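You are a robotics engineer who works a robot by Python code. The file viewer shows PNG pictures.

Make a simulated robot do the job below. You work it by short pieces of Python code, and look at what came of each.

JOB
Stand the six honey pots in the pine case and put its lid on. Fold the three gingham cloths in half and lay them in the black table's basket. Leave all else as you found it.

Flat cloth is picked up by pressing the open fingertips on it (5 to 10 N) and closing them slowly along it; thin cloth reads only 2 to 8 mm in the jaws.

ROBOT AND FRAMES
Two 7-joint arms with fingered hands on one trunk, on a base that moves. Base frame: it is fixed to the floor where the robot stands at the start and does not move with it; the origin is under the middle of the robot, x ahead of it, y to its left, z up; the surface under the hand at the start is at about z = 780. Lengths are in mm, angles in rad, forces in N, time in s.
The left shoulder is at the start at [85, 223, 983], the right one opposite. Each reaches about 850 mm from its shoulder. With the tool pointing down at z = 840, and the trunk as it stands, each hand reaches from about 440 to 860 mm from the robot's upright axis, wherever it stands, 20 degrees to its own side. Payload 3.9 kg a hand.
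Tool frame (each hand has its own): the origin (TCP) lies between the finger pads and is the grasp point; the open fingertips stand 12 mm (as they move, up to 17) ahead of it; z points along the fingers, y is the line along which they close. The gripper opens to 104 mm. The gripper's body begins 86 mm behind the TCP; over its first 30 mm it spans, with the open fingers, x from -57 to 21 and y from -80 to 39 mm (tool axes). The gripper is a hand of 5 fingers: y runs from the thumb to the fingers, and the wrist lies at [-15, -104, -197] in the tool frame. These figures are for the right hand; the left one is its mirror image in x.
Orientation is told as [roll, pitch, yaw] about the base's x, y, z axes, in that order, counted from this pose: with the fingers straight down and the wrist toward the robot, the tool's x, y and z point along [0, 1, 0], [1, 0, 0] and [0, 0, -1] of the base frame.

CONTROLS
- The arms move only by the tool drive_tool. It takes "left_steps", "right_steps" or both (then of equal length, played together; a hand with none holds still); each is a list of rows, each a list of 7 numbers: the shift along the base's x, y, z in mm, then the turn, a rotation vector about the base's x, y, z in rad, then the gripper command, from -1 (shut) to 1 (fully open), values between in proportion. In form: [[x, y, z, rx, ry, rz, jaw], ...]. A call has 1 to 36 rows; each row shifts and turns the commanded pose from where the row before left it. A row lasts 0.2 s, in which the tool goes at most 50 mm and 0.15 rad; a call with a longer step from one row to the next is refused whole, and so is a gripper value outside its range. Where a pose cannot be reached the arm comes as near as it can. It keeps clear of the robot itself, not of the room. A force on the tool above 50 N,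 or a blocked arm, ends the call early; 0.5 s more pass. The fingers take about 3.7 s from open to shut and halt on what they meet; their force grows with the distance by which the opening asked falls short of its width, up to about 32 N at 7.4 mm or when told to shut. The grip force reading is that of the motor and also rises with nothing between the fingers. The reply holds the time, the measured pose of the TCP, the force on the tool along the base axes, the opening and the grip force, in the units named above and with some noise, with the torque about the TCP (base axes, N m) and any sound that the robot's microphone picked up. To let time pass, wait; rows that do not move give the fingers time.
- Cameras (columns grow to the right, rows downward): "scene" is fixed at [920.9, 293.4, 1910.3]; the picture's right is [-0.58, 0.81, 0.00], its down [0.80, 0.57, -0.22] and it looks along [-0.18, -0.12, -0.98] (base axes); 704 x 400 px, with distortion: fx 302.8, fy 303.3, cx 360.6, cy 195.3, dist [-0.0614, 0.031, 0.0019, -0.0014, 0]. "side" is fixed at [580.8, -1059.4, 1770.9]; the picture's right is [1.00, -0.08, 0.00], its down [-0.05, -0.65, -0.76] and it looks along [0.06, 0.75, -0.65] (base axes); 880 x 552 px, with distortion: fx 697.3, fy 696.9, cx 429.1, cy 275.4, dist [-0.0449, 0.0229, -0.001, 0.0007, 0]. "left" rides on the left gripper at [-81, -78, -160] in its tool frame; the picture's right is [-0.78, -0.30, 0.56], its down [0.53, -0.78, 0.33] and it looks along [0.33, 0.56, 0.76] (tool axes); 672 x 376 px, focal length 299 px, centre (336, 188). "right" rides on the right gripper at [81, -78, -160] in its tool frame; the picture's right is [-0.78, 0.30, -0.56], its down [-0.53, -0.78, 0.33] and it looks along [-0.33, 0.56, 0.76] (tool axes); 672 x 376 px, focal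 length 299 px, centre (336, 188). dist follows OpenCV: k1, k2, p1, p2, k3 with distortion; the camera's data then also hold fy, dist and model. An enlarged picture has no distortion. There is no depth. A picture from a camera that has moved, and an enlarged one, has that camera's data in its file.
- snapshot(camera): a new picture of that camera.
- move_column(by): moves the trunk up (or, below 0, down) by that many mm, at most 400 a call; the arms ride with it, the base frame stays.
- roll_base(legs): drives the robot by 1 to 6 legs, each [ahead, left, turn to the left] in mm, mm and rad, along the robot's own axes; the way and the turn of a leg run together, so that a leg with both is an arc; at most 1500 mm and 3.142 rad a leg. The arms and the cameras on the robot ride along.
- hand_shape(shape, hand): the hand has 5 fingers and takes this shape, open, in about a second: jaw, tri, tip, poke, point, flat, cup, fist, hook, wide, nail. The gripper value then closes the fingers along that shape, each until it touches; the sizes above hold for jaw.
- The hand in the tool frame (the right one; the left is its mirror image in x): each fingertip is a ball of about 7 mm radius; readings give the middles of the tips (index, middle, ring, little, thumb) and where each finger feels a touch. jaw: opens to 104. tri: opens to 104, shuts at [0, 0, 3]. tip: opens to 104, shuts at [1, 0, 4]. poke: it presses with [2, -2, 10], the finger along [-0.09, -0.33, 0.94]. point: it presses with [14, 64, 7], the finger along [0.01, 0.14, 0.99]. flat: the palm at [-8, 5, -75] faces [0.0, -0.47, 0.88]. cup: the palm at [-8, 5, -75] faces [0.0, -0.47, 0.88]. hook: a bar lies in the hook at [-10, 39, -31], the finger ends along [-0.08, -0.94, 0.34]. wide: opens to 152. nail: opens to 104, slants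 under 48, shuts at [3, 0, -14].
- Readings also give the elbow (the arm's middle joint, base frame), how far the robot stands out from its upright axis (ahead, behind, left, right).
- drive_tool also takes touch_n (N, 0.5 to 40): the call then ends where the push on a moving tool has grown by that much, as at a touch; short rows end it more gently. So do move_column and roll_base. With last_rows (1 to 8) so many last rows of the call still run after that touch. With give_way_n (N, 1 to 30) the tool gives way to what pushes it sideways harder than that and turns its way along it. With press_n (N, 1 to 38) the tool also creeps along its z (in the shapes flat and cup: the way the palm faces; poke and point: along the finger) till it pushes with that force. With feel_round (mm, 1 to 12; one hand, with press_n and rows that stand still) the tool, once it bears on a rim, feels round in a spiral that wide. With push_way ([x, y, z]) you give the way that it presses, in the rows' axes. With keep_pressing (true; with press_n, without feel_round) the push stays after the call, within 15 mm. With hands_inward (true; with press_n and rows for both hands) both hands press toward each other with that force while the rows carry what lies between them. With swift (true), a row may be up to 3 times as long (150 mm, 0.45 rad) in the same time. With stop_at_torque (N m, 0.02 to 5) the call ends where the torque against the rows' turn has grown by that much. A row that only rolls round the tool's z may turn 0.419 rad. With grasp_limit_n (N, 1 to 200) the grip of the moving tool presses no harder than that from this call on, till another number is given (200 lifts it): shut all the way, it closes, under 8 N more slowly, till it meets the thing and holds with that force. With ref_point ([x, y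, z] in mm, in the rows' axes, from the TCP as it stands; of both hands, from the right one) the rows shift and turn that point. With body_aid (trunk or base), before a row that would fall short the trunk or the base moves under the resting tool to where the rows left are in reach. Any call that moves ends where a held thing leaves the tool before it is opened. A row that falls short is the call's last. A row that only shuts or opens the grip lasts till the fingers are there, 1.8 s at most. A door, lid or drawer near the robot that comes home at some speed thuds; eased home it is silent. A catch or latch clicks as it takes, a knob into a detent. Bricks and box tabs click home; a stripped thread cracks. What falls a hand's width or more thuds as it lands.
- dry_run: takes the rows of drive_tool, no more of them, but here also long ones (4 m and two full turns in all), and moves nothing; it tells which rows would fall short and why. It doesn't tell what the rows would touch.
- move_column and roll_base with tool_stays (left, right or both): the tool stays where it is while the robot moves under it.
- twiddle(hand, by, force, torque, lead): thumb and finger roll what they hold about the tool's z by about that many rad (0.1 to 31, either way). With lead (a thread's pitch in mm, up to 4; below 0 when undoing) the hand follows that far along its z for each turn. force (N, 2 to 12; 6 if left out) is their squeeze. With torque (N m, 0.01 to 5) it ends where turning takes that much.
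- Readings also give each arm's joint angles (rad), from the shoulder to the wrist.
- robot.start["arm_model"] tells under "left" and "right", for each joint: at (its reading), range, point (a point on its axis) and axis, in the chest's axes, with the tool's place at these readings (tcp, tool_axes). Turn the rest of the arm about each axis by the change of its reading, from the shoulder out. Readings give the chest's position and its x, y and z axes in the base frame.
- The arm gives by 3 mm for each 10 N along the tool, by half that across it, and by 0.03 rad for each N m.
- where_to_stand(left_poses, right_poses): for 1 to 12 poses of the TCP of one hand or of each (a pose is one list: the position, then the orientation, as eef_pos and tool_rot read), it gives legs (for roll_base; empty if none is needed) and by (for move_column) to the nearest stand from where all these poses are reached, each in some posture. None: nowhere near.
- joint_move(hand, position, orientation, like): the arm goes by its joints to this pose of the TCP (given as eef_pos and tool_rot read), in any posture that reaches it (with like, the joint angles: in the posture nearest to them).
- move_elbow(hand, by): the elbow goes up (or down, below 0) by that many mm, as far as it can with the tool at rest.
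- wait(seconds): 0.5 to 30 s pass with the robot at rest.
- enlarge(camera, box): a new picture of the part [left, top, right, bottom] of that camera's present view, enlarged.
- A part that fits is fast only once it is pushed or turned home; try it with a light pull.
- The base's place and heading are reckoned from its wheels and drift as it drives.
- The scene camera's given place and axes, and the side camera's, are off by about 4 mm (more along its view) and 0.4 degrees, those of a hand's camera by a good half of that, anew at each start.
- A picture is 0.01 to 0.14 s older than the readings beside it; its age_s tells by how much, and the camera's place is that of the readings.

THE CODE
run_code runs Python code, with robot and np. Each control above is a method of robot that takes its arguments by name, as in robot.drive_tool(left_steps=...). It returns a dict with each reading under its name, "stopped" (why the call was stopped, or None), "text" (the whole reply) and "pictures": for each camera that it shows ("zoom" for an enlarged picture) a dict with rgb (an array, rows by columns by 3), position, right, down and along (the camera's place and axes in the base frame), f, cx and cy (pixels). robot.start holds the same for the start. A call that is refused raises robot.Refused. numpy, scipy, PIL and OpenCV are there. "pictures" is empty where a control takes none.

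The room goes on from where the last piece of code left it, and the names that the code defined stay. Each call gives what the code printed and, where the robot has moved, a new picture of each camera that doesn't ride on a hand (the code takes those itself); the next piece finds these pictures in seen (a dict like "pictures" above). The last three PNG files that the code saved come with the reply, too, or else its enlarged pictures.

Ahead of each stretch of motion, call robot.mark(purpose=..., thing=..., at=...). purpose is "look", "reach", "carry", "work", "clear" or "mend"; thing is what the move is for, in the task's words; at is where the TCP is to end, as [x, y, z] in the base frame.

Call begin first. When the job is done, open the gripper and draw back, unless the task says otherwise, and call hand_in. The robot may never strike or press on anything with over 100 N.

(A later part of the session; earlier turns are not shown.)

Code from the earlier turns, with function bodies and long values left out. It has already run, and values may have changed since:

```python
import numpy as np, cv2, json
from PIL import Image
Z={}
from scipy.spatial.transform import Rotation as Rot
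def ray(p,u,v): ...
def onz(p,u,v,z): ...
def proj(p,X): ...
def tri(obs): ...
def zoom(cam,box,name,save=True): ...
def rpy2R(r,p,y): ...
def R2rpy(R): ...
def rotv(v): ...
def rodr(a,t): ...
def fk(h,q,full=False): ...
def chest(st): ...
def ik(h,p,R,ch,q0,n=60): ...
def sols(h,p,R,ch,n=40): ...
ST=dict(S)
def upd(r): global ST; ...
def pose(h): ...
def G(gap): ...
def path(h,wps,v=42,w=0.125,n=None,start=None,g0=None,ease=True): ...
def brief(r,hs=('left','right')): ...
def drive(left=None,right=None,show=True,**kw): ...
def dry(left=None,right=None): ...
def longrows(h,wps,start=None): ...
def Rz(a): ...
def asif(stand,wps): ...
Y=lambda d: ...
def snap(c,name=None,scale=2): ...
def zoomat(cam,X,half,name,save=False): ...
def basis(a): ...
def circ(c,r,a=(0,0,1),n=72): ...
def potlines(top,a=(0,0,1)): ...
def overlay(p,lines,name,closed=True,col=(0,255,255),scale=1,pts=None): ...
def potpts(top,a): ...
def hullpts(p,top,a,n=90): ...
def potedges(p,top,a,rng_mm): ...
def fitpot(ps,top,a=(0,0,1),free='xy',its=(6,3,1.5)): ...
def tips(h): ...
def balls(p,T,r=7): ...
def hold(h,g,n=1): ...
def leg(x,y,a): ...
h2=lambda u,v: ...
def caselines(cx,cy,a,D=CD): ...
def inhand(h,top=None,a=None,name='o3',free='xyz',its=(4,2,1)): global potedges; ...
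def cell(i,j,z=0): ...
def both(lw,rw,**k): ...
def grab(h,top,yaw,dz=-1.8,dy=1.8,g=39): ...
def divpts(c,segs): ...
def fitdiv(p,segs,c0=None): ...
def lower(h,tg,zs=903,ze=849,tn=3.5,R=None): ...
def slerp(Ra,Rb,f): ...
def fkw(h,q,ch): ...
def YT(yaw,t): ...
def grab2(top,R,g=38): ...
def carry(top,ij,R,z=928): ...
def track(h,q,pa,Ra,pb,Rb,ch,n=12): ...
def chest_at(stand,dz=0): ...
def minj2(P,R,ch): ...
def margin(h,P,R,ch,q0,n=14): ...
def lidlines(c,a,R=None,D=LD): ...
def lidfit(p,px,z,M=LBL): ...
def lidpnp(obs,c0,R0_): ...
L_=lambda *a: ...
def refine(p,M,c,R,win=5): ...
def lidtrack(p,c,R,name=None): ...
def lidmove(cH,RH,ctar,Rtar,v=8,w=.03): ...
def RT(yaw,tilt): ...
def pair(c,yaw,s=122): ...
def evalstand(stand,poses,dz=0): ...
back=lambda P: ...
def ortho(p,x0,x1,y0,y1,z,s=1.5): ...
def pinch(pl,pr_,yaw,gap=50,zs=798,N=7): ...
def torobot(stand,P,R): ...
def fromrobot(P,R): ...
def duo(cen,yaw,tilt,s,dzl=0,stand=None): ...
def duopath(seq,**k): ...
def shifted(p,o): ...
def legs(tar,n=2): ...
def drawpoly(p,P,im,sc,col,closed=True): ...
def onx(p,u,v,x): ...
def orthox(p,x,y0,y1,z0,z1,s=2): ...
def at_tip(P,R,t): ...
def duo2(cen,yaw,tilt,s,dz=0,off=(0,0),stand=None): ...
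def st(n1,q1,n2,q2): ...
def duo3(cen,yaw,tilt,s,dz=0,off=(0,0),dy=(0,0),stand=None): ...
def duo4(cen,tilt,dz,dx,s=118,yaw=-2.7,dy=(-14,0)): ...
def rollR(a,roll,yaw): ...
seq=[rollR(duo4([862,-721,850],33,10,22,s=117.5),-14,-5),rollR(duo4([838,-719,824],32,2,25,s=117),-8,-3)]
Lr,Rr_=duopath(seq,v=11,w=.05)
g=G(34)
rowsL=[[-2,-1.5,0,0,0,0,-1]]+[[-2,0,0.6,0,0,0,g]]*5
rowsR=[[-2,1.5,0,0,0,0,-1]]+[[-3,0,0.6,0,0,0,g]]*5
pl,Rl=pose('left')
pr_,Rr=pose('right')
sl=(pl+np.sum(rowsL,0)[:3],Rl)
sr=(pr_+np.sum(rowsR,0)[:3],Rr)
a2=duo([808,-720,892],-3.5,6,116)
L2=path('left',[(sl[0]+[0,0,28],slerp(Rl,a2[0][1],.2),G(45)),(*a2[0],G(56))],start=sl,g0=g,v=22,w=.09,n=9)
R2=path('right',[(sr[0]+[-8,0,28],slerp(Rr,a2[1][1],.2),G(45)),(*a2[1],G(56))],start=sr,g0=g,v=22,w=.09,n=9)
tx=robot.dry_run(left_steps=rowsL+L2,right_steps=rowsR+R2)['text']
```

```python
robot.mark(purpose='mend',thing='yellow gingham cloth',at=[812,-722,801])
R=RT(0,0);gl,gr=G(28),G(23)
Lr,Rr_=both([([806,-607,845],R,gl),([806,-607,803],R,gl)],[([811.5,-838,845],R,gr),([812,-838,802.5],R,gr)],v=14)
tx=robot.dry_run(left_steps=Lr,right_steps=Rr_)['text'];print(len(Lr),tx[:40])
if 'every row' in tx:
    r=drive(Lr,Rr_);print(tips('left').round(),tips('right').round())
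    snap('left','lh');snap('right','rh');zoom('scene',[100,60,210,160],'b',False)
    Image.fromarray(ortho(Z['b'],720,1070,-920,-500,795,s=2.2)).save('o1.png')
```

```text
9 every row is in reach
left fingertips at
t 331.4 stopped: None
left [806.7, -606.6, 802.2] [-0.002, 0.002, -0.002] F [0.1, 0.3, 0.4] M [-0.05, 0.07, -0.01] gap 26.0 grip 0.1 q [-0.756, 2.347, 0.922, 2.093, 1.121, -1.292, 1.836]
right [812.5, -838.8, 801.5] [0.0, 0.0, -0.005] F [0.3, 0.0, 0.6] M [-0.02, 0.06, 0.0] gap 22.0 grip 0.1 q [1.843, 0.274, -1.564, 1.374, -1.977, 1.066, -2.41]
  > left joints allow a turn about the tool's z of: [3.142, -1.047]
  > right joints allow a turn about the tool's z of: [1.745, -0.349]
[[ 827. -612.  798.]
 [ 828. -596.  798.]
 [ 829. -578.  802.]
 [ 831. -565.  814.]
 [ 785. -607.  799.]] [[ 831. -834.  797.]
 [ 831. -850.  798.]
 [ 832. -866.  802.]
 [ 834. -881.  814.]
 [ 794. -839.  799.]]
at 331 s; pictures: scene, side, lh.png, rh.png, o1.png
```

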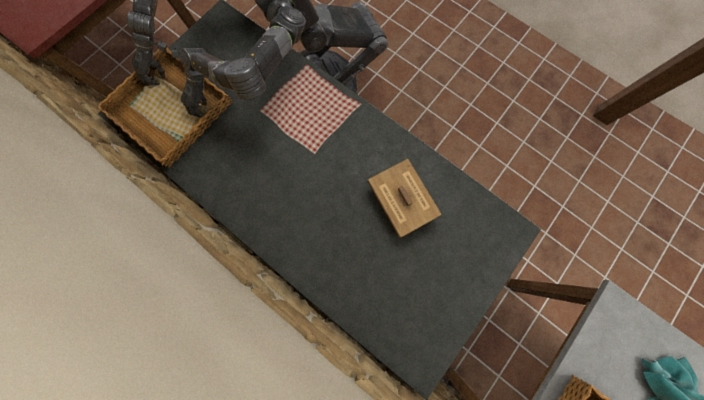

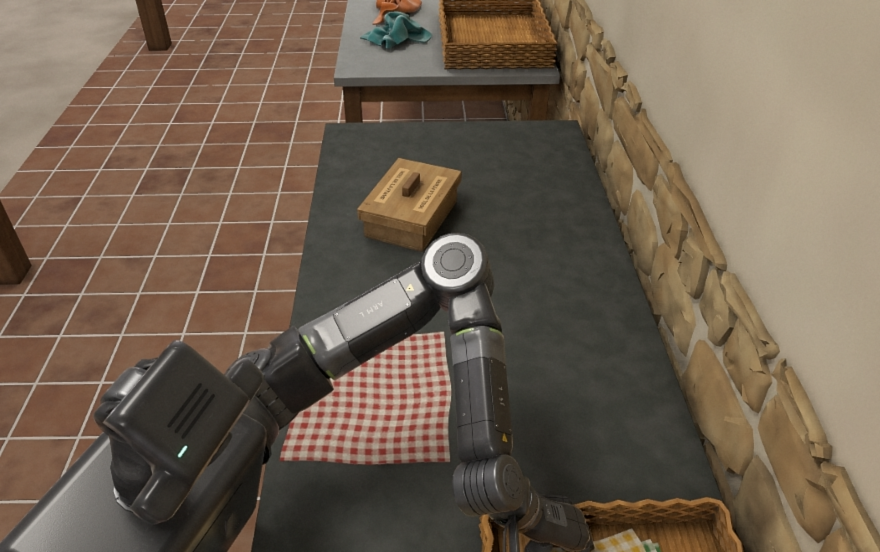

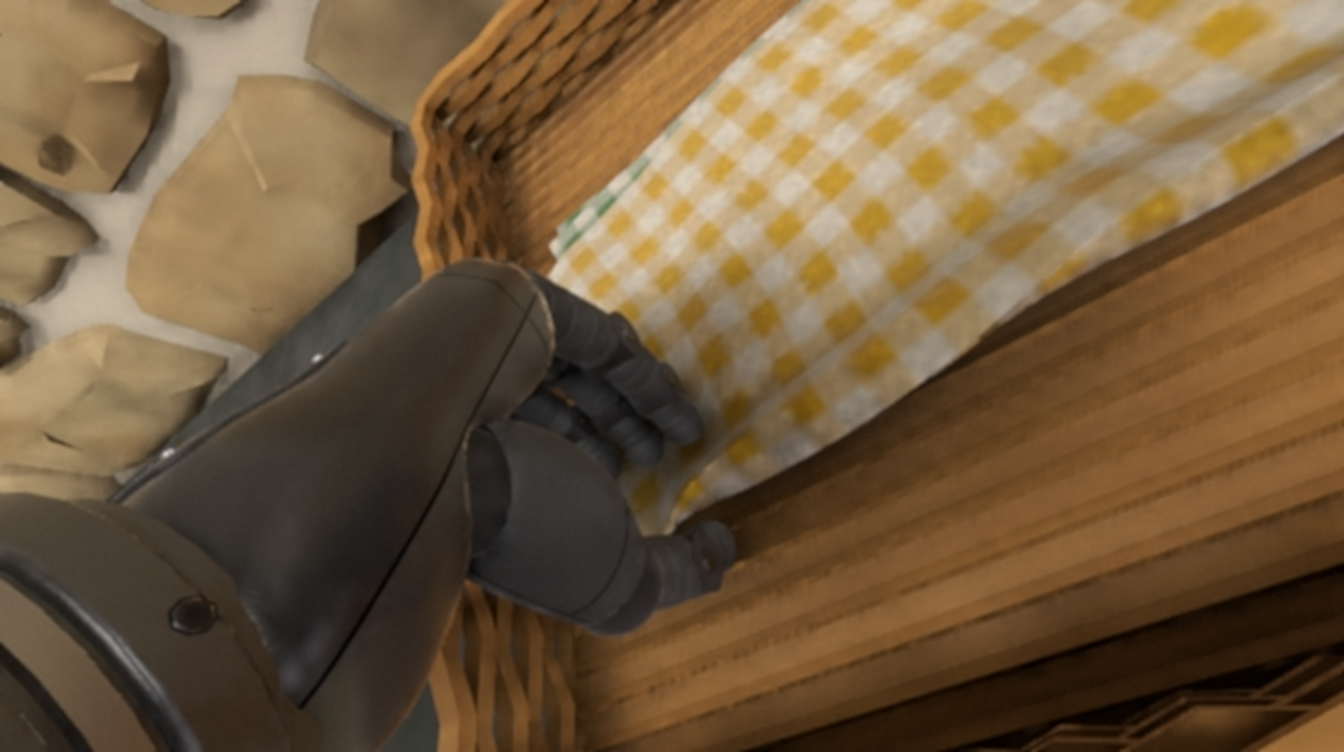

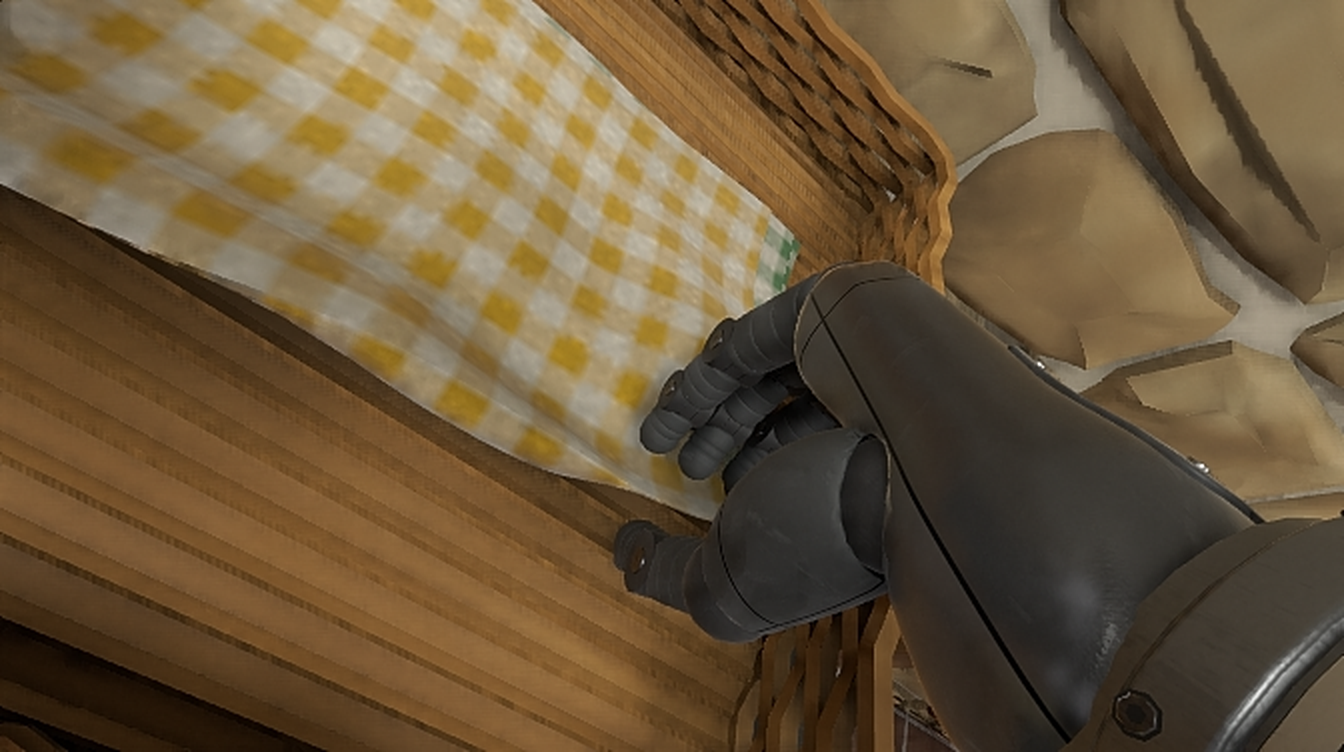

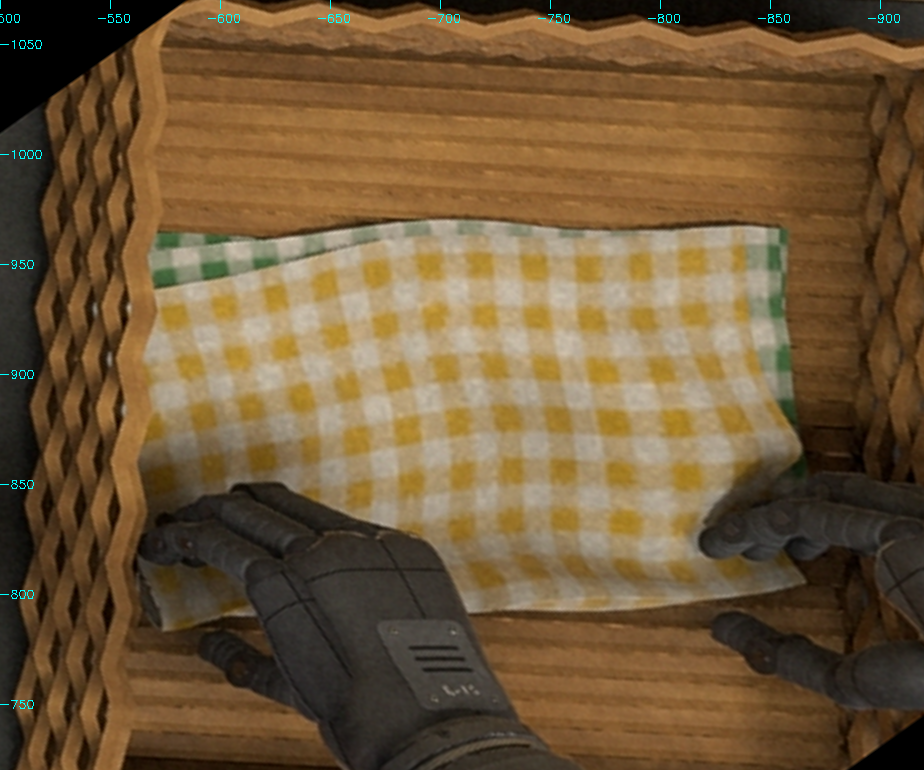

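```python
rl=hold('',gl,3)+[[2.4,0,0,0,0,0,-1]]*5+hold('',-1,2)
rr=hold('',gr,3)+[[2.8,0,0,0,0,0,-1]]*5+hold('',-1,2)
r=drive(rl,rr,press_n=3.5);print(ST['left_fingertips'],ST['right_fingertips'])
snap('left','lh');snap('right','rh');zoom('scene',[100,60,210,160],'b',False)
Image.fromarray(ortho(Z['b'],720,1070,-920,-500,795,s=2.2)).save('o1.png')
```

```text
t 333.9 stopped: None
left [817.8, -607.0, 800.0] [-0.003, 0.002, -0.004] F [-0.2, -0.2, 3.1] M [-0.03, 0.14, -0.01] gap 0.0 grip 31.9 q [-0.766, 2.349, 0.915, 2.054, 1.117, -1.267, 1.81]
right [826.3, -838.5, 800.3] [0.0, 0.002, -0.005] F [-0.7, -0.3, 3.0] M [-0.03, 0.02, -0.01] gap 0.0 grip 31.8 q [1.84, 0.232, -1.562, 1.293, -1.962, 1.052, -2.452]
  > left_mean force: [0.14, -0.1, 3.63]
  > right_mean force: [-0.8, -0.15, 4.12]
  > left joints allow a turn about the tool's z of: [3.142, -1.047]
  > right joints allow a turn about the tool's z of: [1.571, -0.349]
[[-6.0, 2.9, 4.6], [10.6, 2.6, 3.0], [28.2, 0.3, 1.3], [42.2, 0.9, -12.4], [0.9, -9.4, 2.3]] [[5.9, 4.1, 3.8], [-8.7, 2.9, 4.3], [-27.8, -0.2, 0.5], [-43.3, 0.1, -12.4], [-1.3, -6.7, 3.9]]
at 334 s; pictures: scene, side, lh.png, rh.png, o1.png
```

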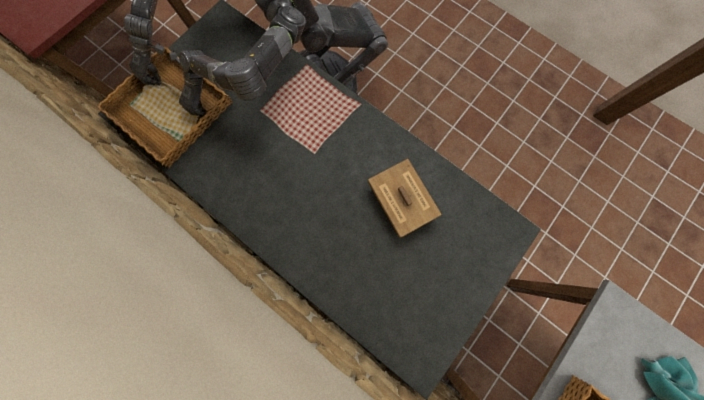

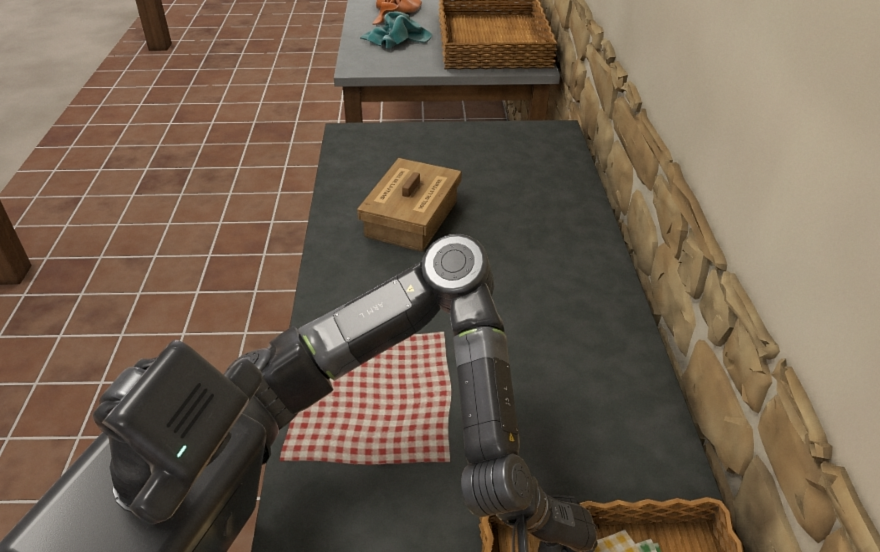

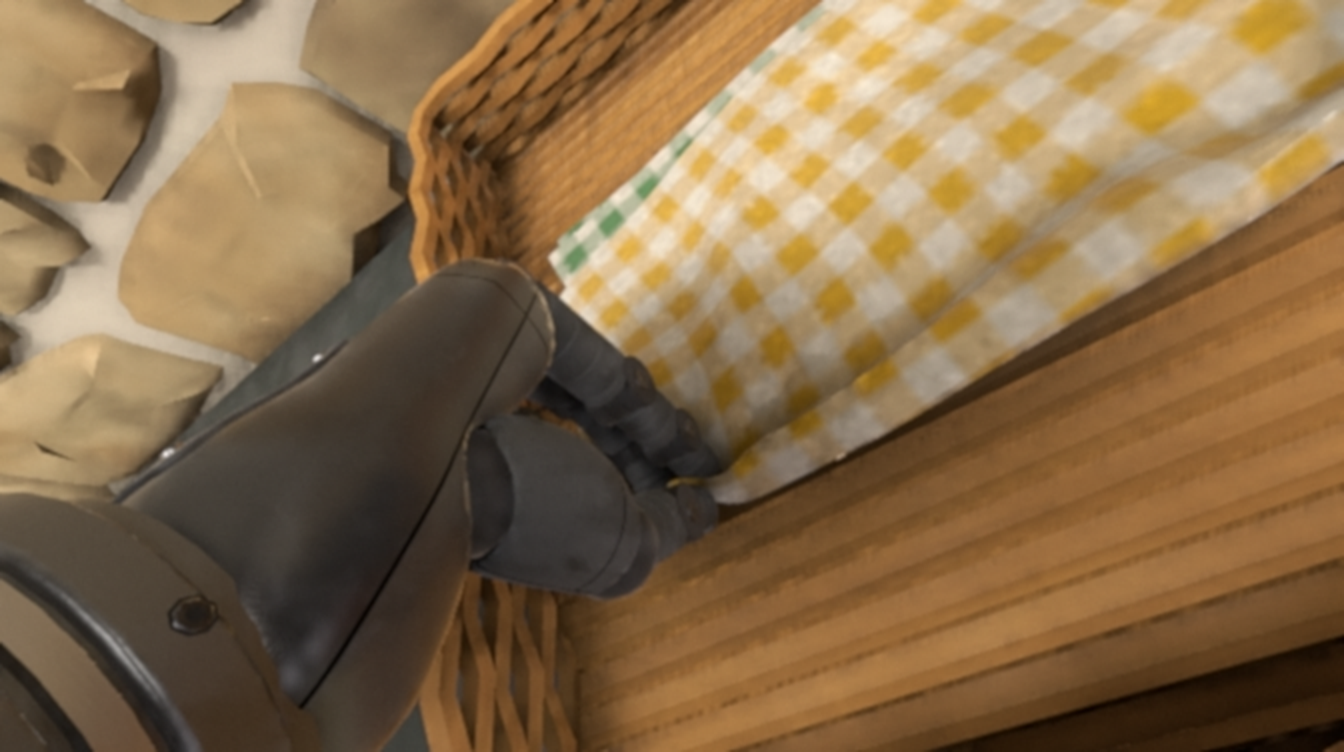

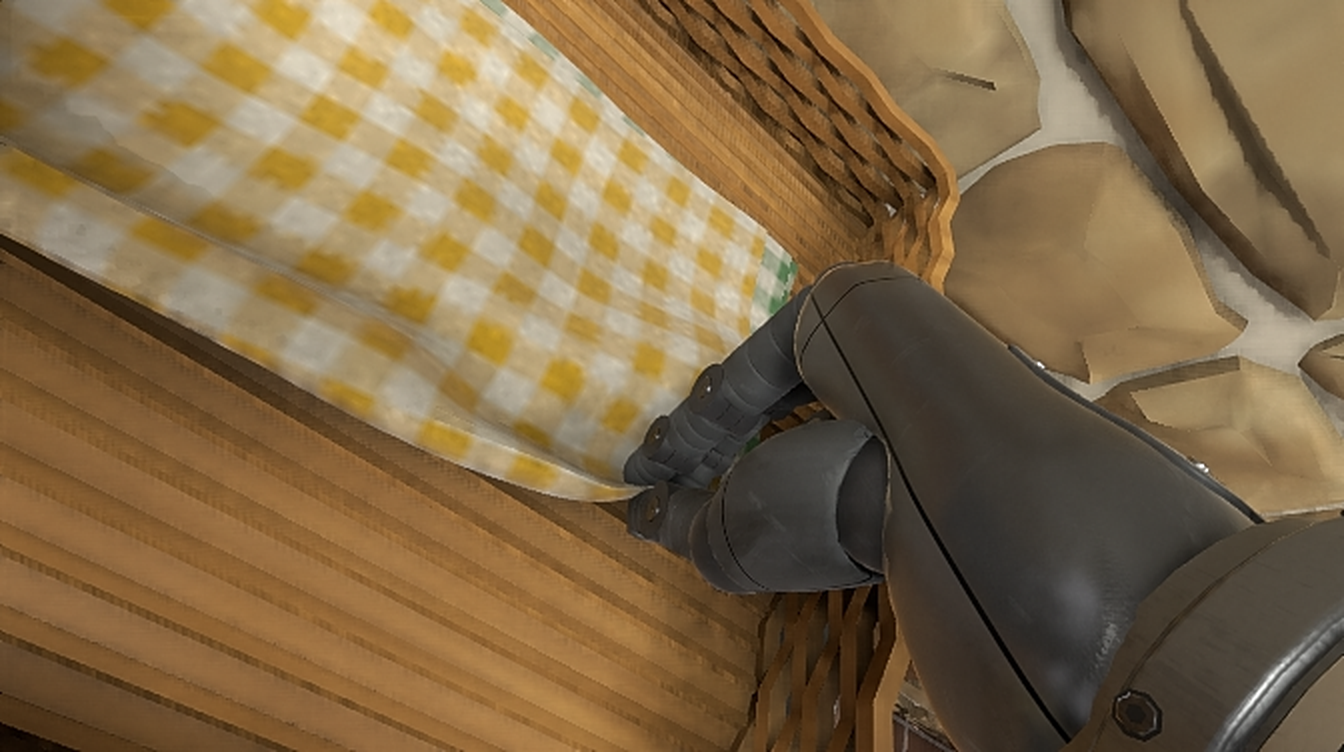

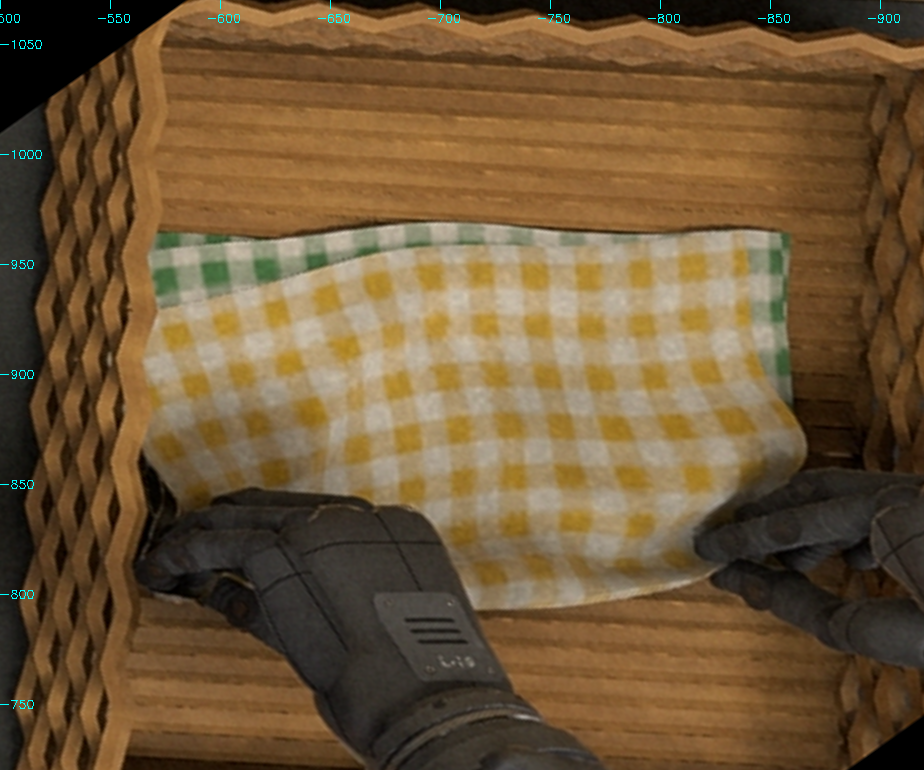

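```python
s=116
seq=[duo([825,-722.7,830],1.8,2,s),duo([850,-723,900],0,8,s),duo([875,-723,985],-2.7,14,s)]
Lr,Rr_=duopath(seq,v=20,w=.08);tx=robot.dry_run(left_steps=Lr,right_steps=Rr_)['text'];print(len(Lr),tx[:40])
if 'every row' in tx:
    robot.mark(purpose='mend',thing='yellow gingham cloth',at=[875,-723,985])
    drive(Lr,Rr_);print(ST['left_fingertips'],ST['right_fingertips'])
    snap('left','lh');snap('right','rh');zoom('scene',[90,45,215,165],'b')
```

```text
12 every row is in reach
left fingertips at
t 337.2 stopped: None
left [881.6, -606.7, 984.5] [-0.003, -0.244, -0.045] F [0.2, 0.2, -0.2] M [-0.04, 0.05, -0.02] gap 0.0 grip 31.5 q [-0.482, 2.353, 1.007, 1.874, 1.223, -1.335, 1.484]
right [870.0, -838.9, 984.2] [-0.005, -0.248, -0.042] F [-0.2, 0.2, -0.1] M [-0.01, -0.02, -0.01] gap 0.0 grip 31.8 q [2.07, 0.178, -1.436, 1.175, -1.937, 1.079, -2.482]
  > left joints allow a turn about the tool's z of: [2.443, -0.873]
  > right joints allow a turn about the tool's z of: [1.222, -0.175]
[[-5.7, 3.6, 4.6], [10.2, 0.8, 3.4], [28.2, 0.3, 1.3], [42.2, 0.9, -12.4], [0.1, -7.2, 2.8]] [[6.1, 2.9, 4.1], [-8.7, 2.9, 4.3], [-27.8, -0.2, 0.5], [-43.3, 0.1, -12.4], [-0.9, -7.5, 3.2]]
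at 338 s; pictures: scene, side, lh.png, rh.png, b.png
```

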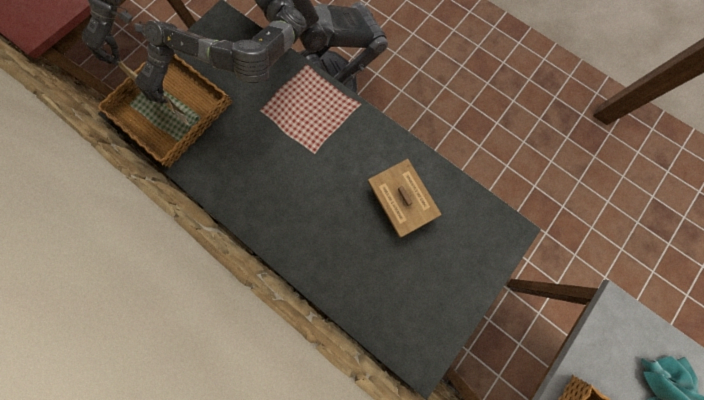

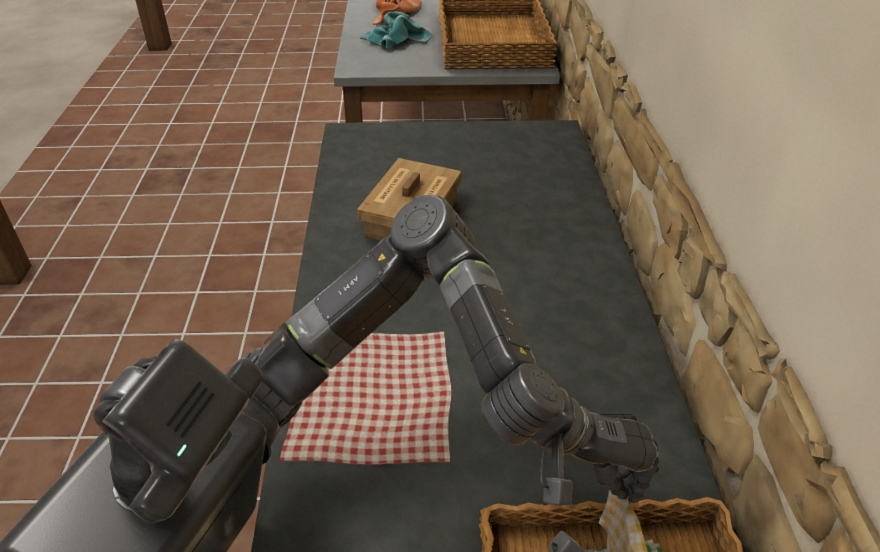

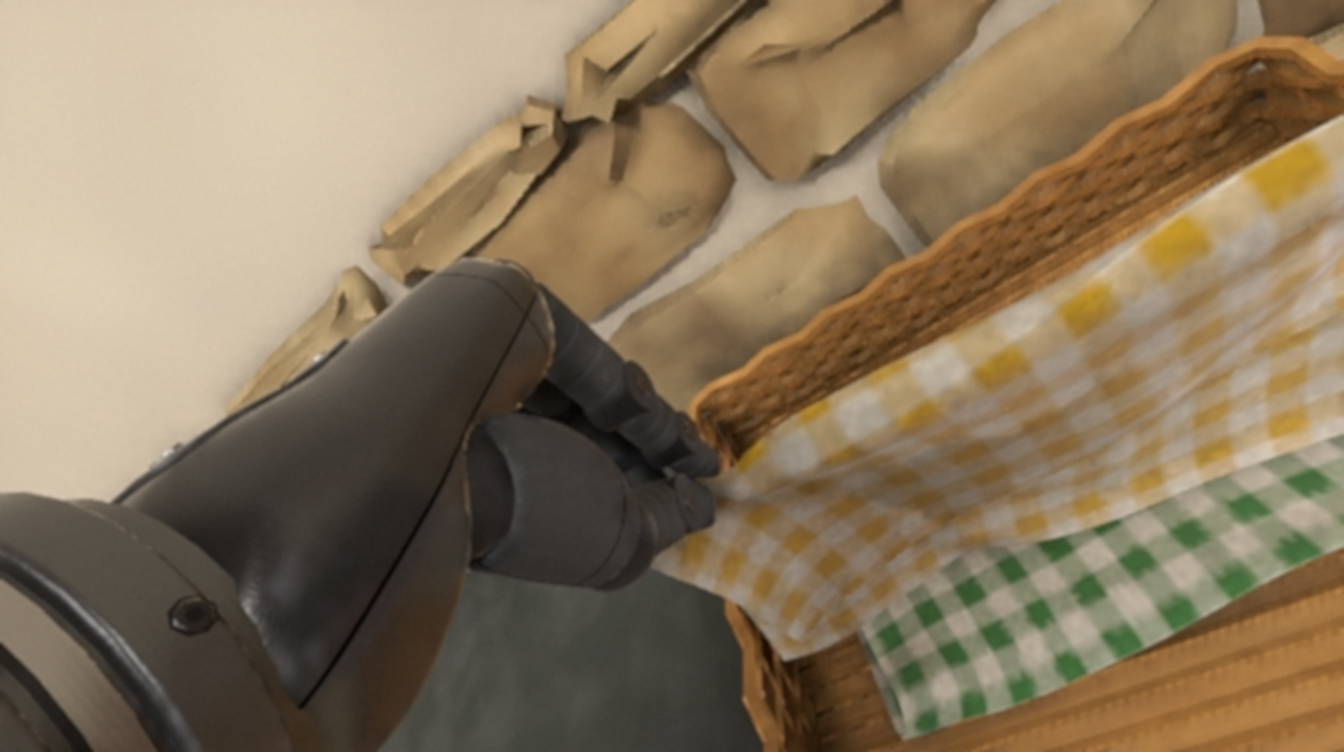

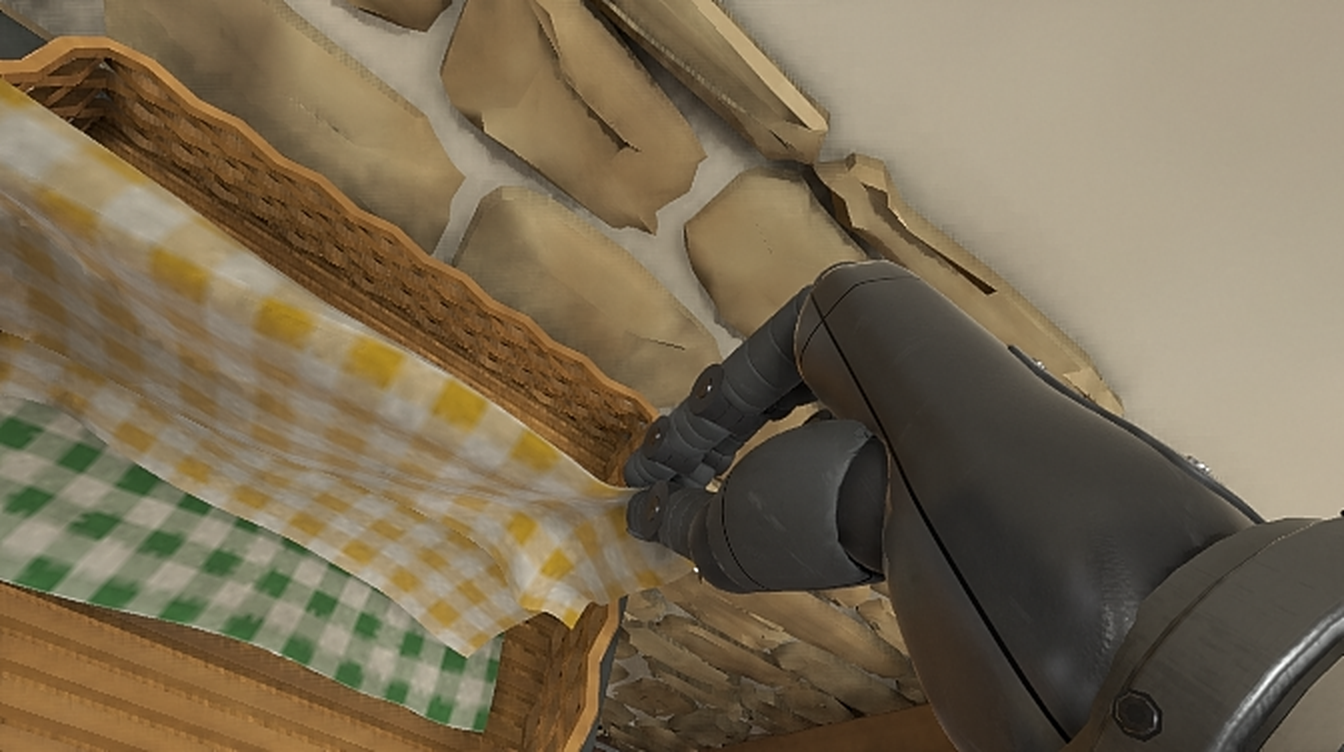

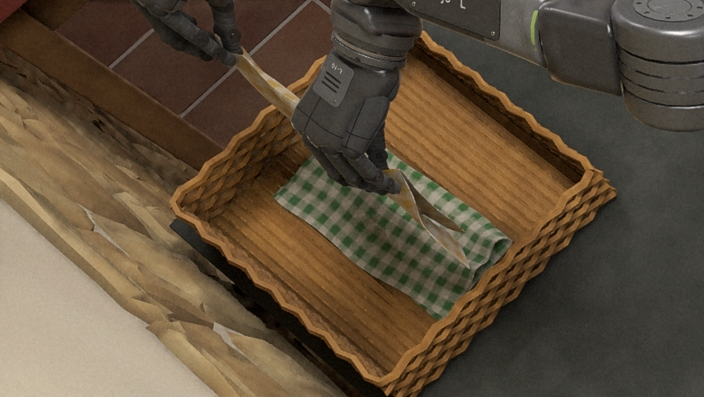

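```python
snap('left','lh',1);snap('right','rh',1)
zoom('right',[180,220,370,370],'d');zoom('side',[570,480,685,552],'a')
Image.fromarray(np.concatenate([orthox(Z['lh'],868,-920,-520,790,1010),orthox(Z['rh'],868,-920,-520,790,1010)],1)).save('o1.png')
```

```text
at 339 s; pictures: d.png, a.png, o1.png
```

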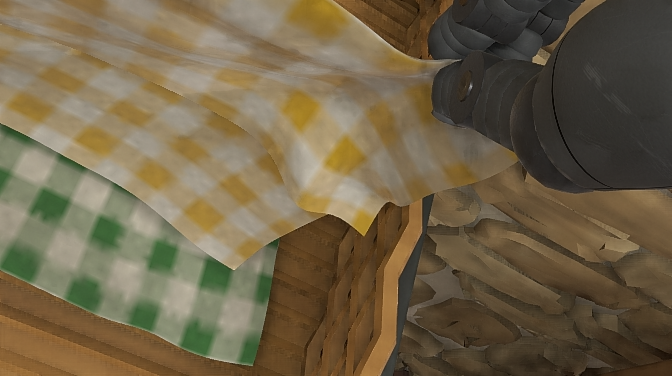

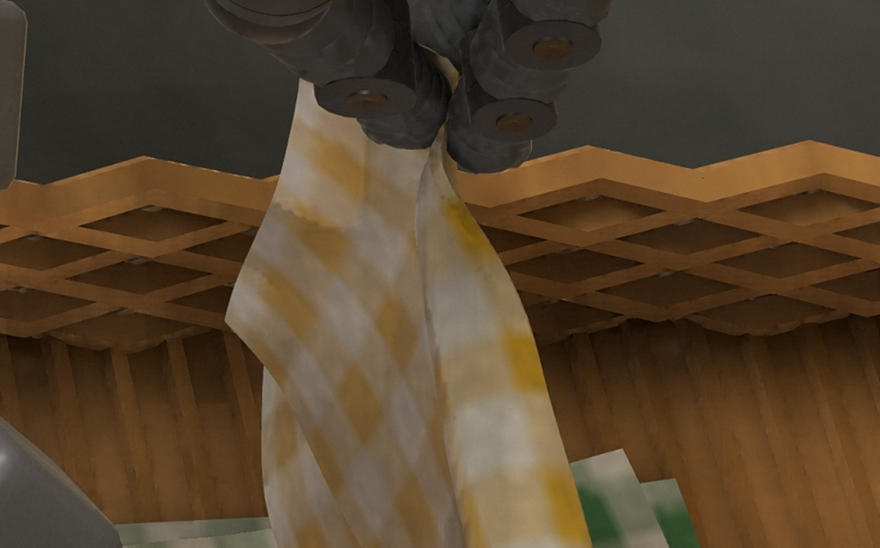

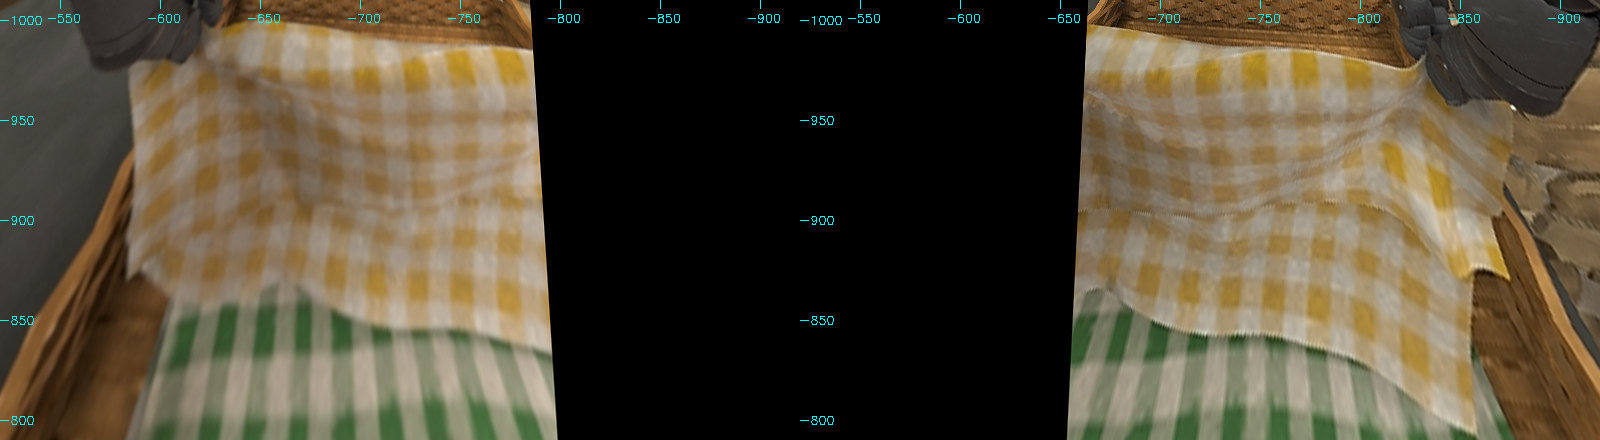

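```python
s=116.5
seq=[duo([800,-719,975],-2.7,10,s),duo([760,-717,956],-2.7,6,s),duo([766,-717,936],-2.7,6,s),duo([800,-718,920],-2.7,8,s),duo([796,-718,903],-2.7,8,s)]
Lr,Rr_=duopath(seq,v=14,w=.06);tx=robot.dry_run(left_steps=Lr,right_steps=Rr_)['text'];print(len(Lr),tx[:400])
if 'every row' in tx:
    robot.mark(purpose='work',thing='yellow gingham cloth',at=[880,-721,822])
    drive(Lr,Rr_);print(ST['left_fingertips'],ST['right_fingertips'])
    snap('left','lh');snap('right','rh');zoom('scene',[120,45,235,145],'b')
```

```text
17 every row is in reach
left fingertips at the last pose, as now bent (base frame): [[806.0, -608.0, 898.0], [803.0, -591.0, 900.0], [803.0, -574.0, 902.0], [803.0, -560.0, 915.0], [795.0, -602.0, 899.0]]
right fingertips at the last pose, as now bent (base frame): [[794.0, -829.0, 900.0], [793.0, -843.0, 899.0], [789.0, -863.0, 903.0], [787.0, -878.0, 915.0], [783.0, -835.0, 898.0]]
t 342.3 stopped: None
left [801.4, -601.9, 902.5] [0.005, -0.141, -0.049] F [0.0, -0.1, 0.2] M [0.0, 0.05, 0.01] gap 0.0 grip 31.8 q [-0.522, 2.321, 0.972, 2.166, 1.208, -1.395, 1.74]
right [790.1, -834.5, 902.7] [0.005, -0.141, -0.052] F [0.1, 0.1, 0.2] M [-0.01, 0.03, 0.0] gap 0.0 grip 31.7 q [1.991, 0.368, -1.496, 1.587, -2.011, 1.157, -2.246]
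  > left joints allow a turn about the tool's z of: [3.316, -1.047]
  > right joints allow a turn about the tool's z of: [1.92, -0.349]
[[-5.7, 3.6, 4.6], [10.2, 0.8, 3.4], [28.2, 0.3, 1.3], [42.2, 0.9, -12.4], [0.1, -7.2, 2.8]] [[5.8, 3.4, 4.3], [-8.7, 2.9, 4.3], [-27.8, -0.2, 0.5], [-43.3, 0.1, -12.4], [-1.1, -6.7, 4.5]]
at 343 s; pictures: scene, side, lh.png, rh.png, b.png
```

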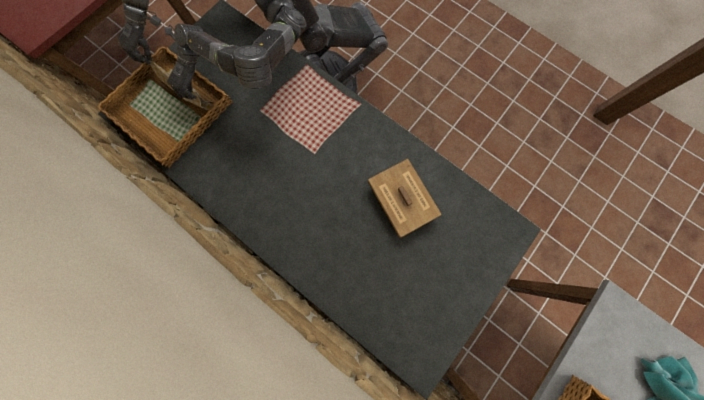

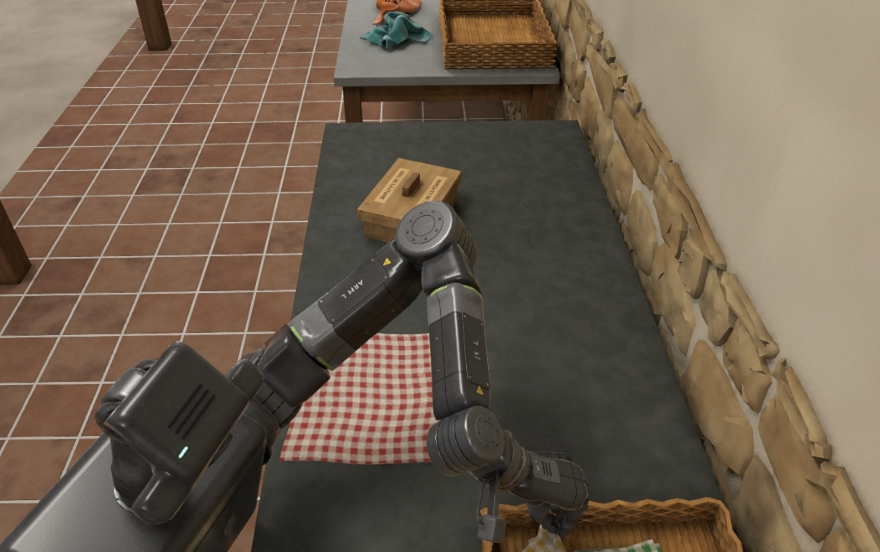

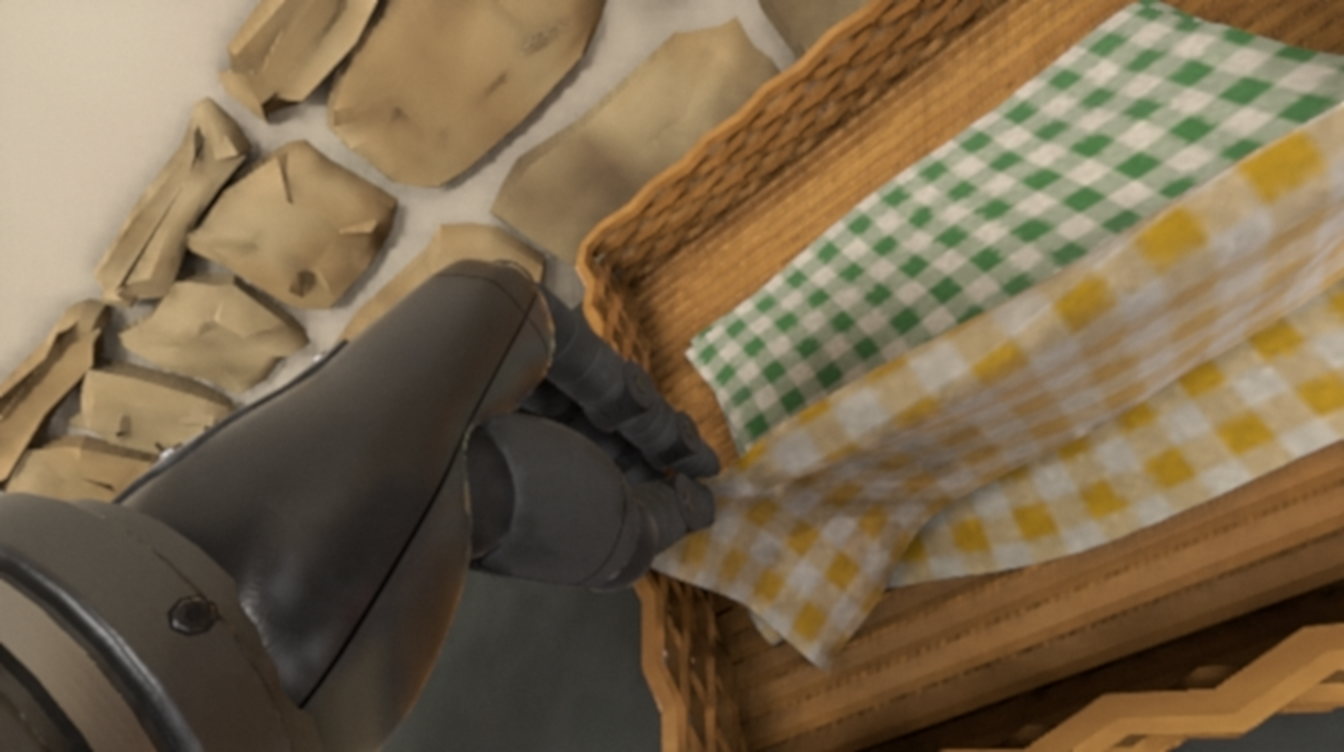

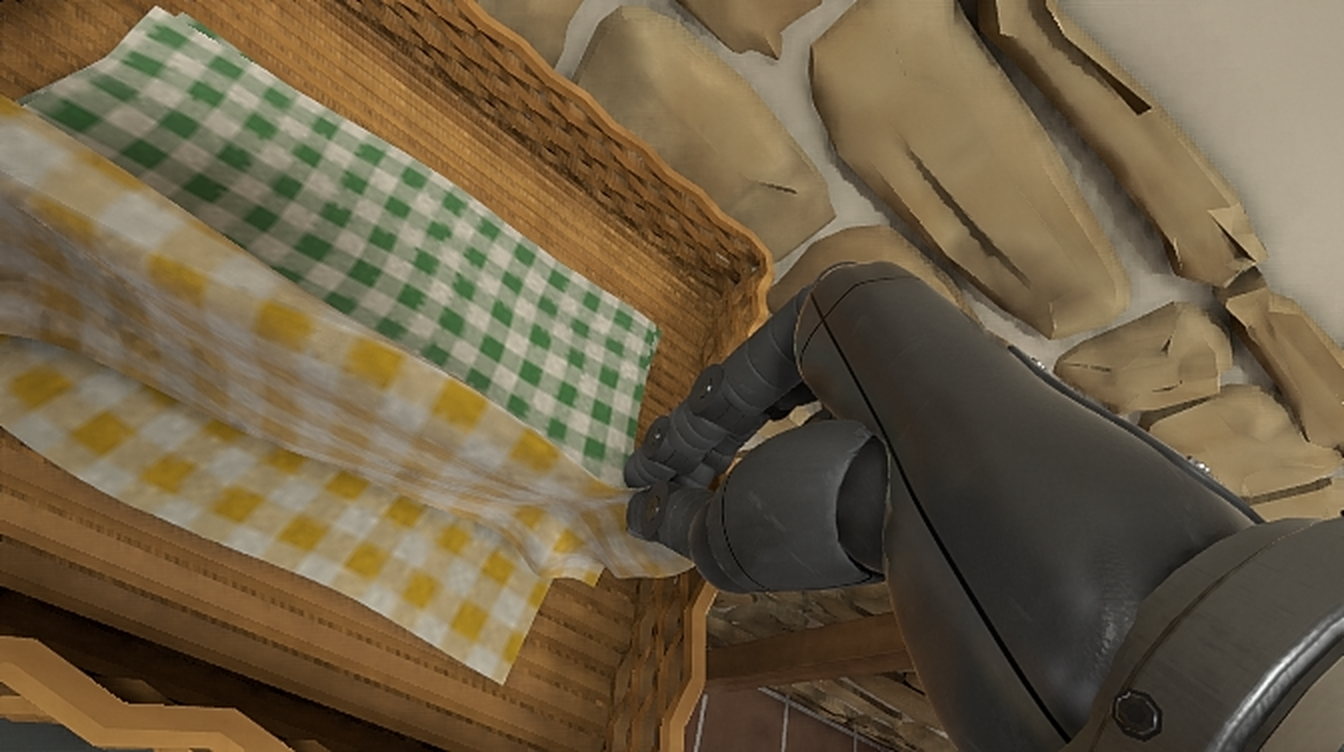

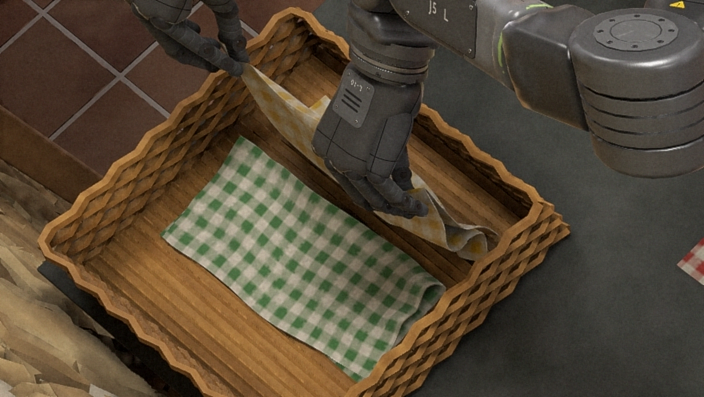

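```python
snap('left','lh',1);snap('right','rh',1)
Image.fromarray(np.concatenate([ortho(Z['lh'],690,900,-900,-520,789,s=2.1),ortho(Z['rh'],690,900,-900,-520,789,s=2.1)],1)).save('o1.png')
zoom('scene',[180,85,225,119],'c');zoom('left',[330,200,520,360],'d')
```

```text
at 343 s; pictures: o1.png, c.png, d.png
```

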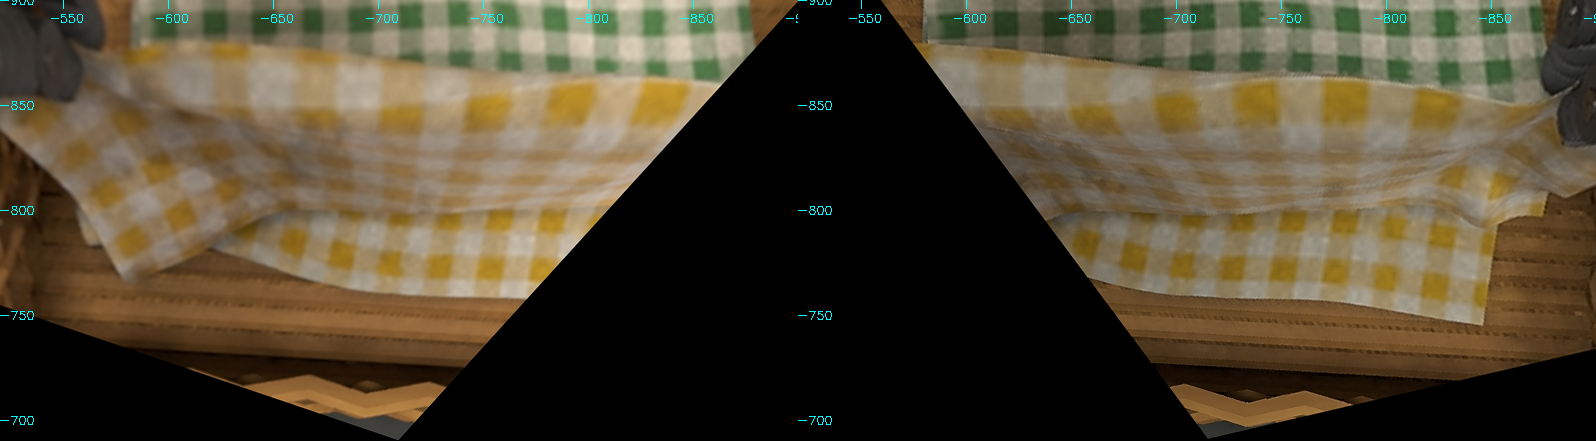

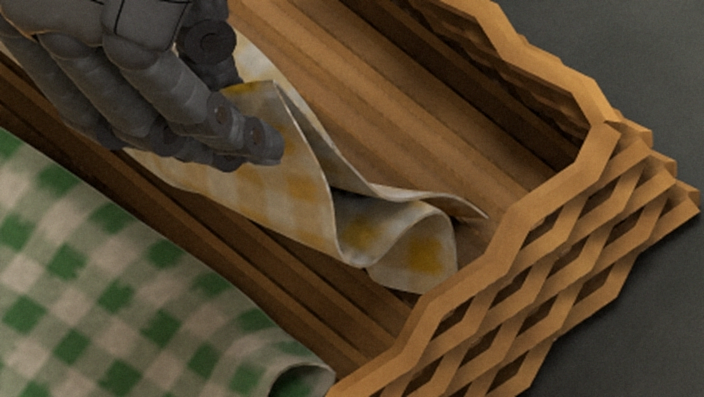

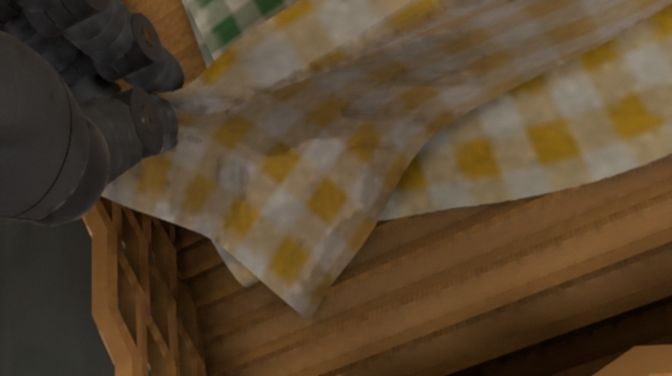

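```python
R=RT(-2.7,8)
lw=[([788,-601.5,930],R),([760,-601,927],R),([764,-601,914],R),([806,-602,903],R)]
rw=[([782,-833,906],R),([772,-832,906],R),([769,-832,904],R),([768,-831,902],R)]
Lr,Rr_=both(lw,rw,v=12,w=.06);tx=robot.dry_run(left_steps=Lr,right_steps=Rr_)['text'];print(len(Lr),tx[:40])
if 'every row' in tx:
    robot.mark(purpose='mend',thing='yellow gingham cloth',at=[787,-716,902])
    drive(Lr,Rr_)
    snap('left','lh',1);snap('right','rh',1)
    Image.fromarray(np.concatenate([ortho(Z['lh'],690,900,-900,-520,789,s=2.1),ortho(Z['rh'],690,900,-900,-520,789,s=2.1)],1)).save('o1.png')
    zoom('scene',[180,85,225,119],'c');zoom('left',[330,200,520,360],'d')
```

```text
12 every row is in reach
left fingertips at
t 345.6 stopped: None
left [805.9, -601.6, 903.6] [-0.002, -0.143, -0.047] F [0.2, 0.2, 0.0] M [-0.05, 0.06, -0.02] gap 0.0 grip 31.8 q [-0.536, 2.314, 0.972, 2.154, 1.194, -1.384, 1.733]
right [768.3, -831.2, 902.5] [-0.004, -0.143, -0.044] F [0.3, 0.7, 0.1] M [-0.07, 0.04, -0.04] gap 0.0 grip 31.9 q [1.991, 0.412, -1.497, 1.686, -2.03, 1.178, -2.199]
  > left joints allow a turn about the tool's z of: [3.316, -1.047]
  > right joints allow a turn about the tool's z of: [2.094, -0.524]
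at 346 s; pictures: scene, side, o1.png, c.png, d.png
```

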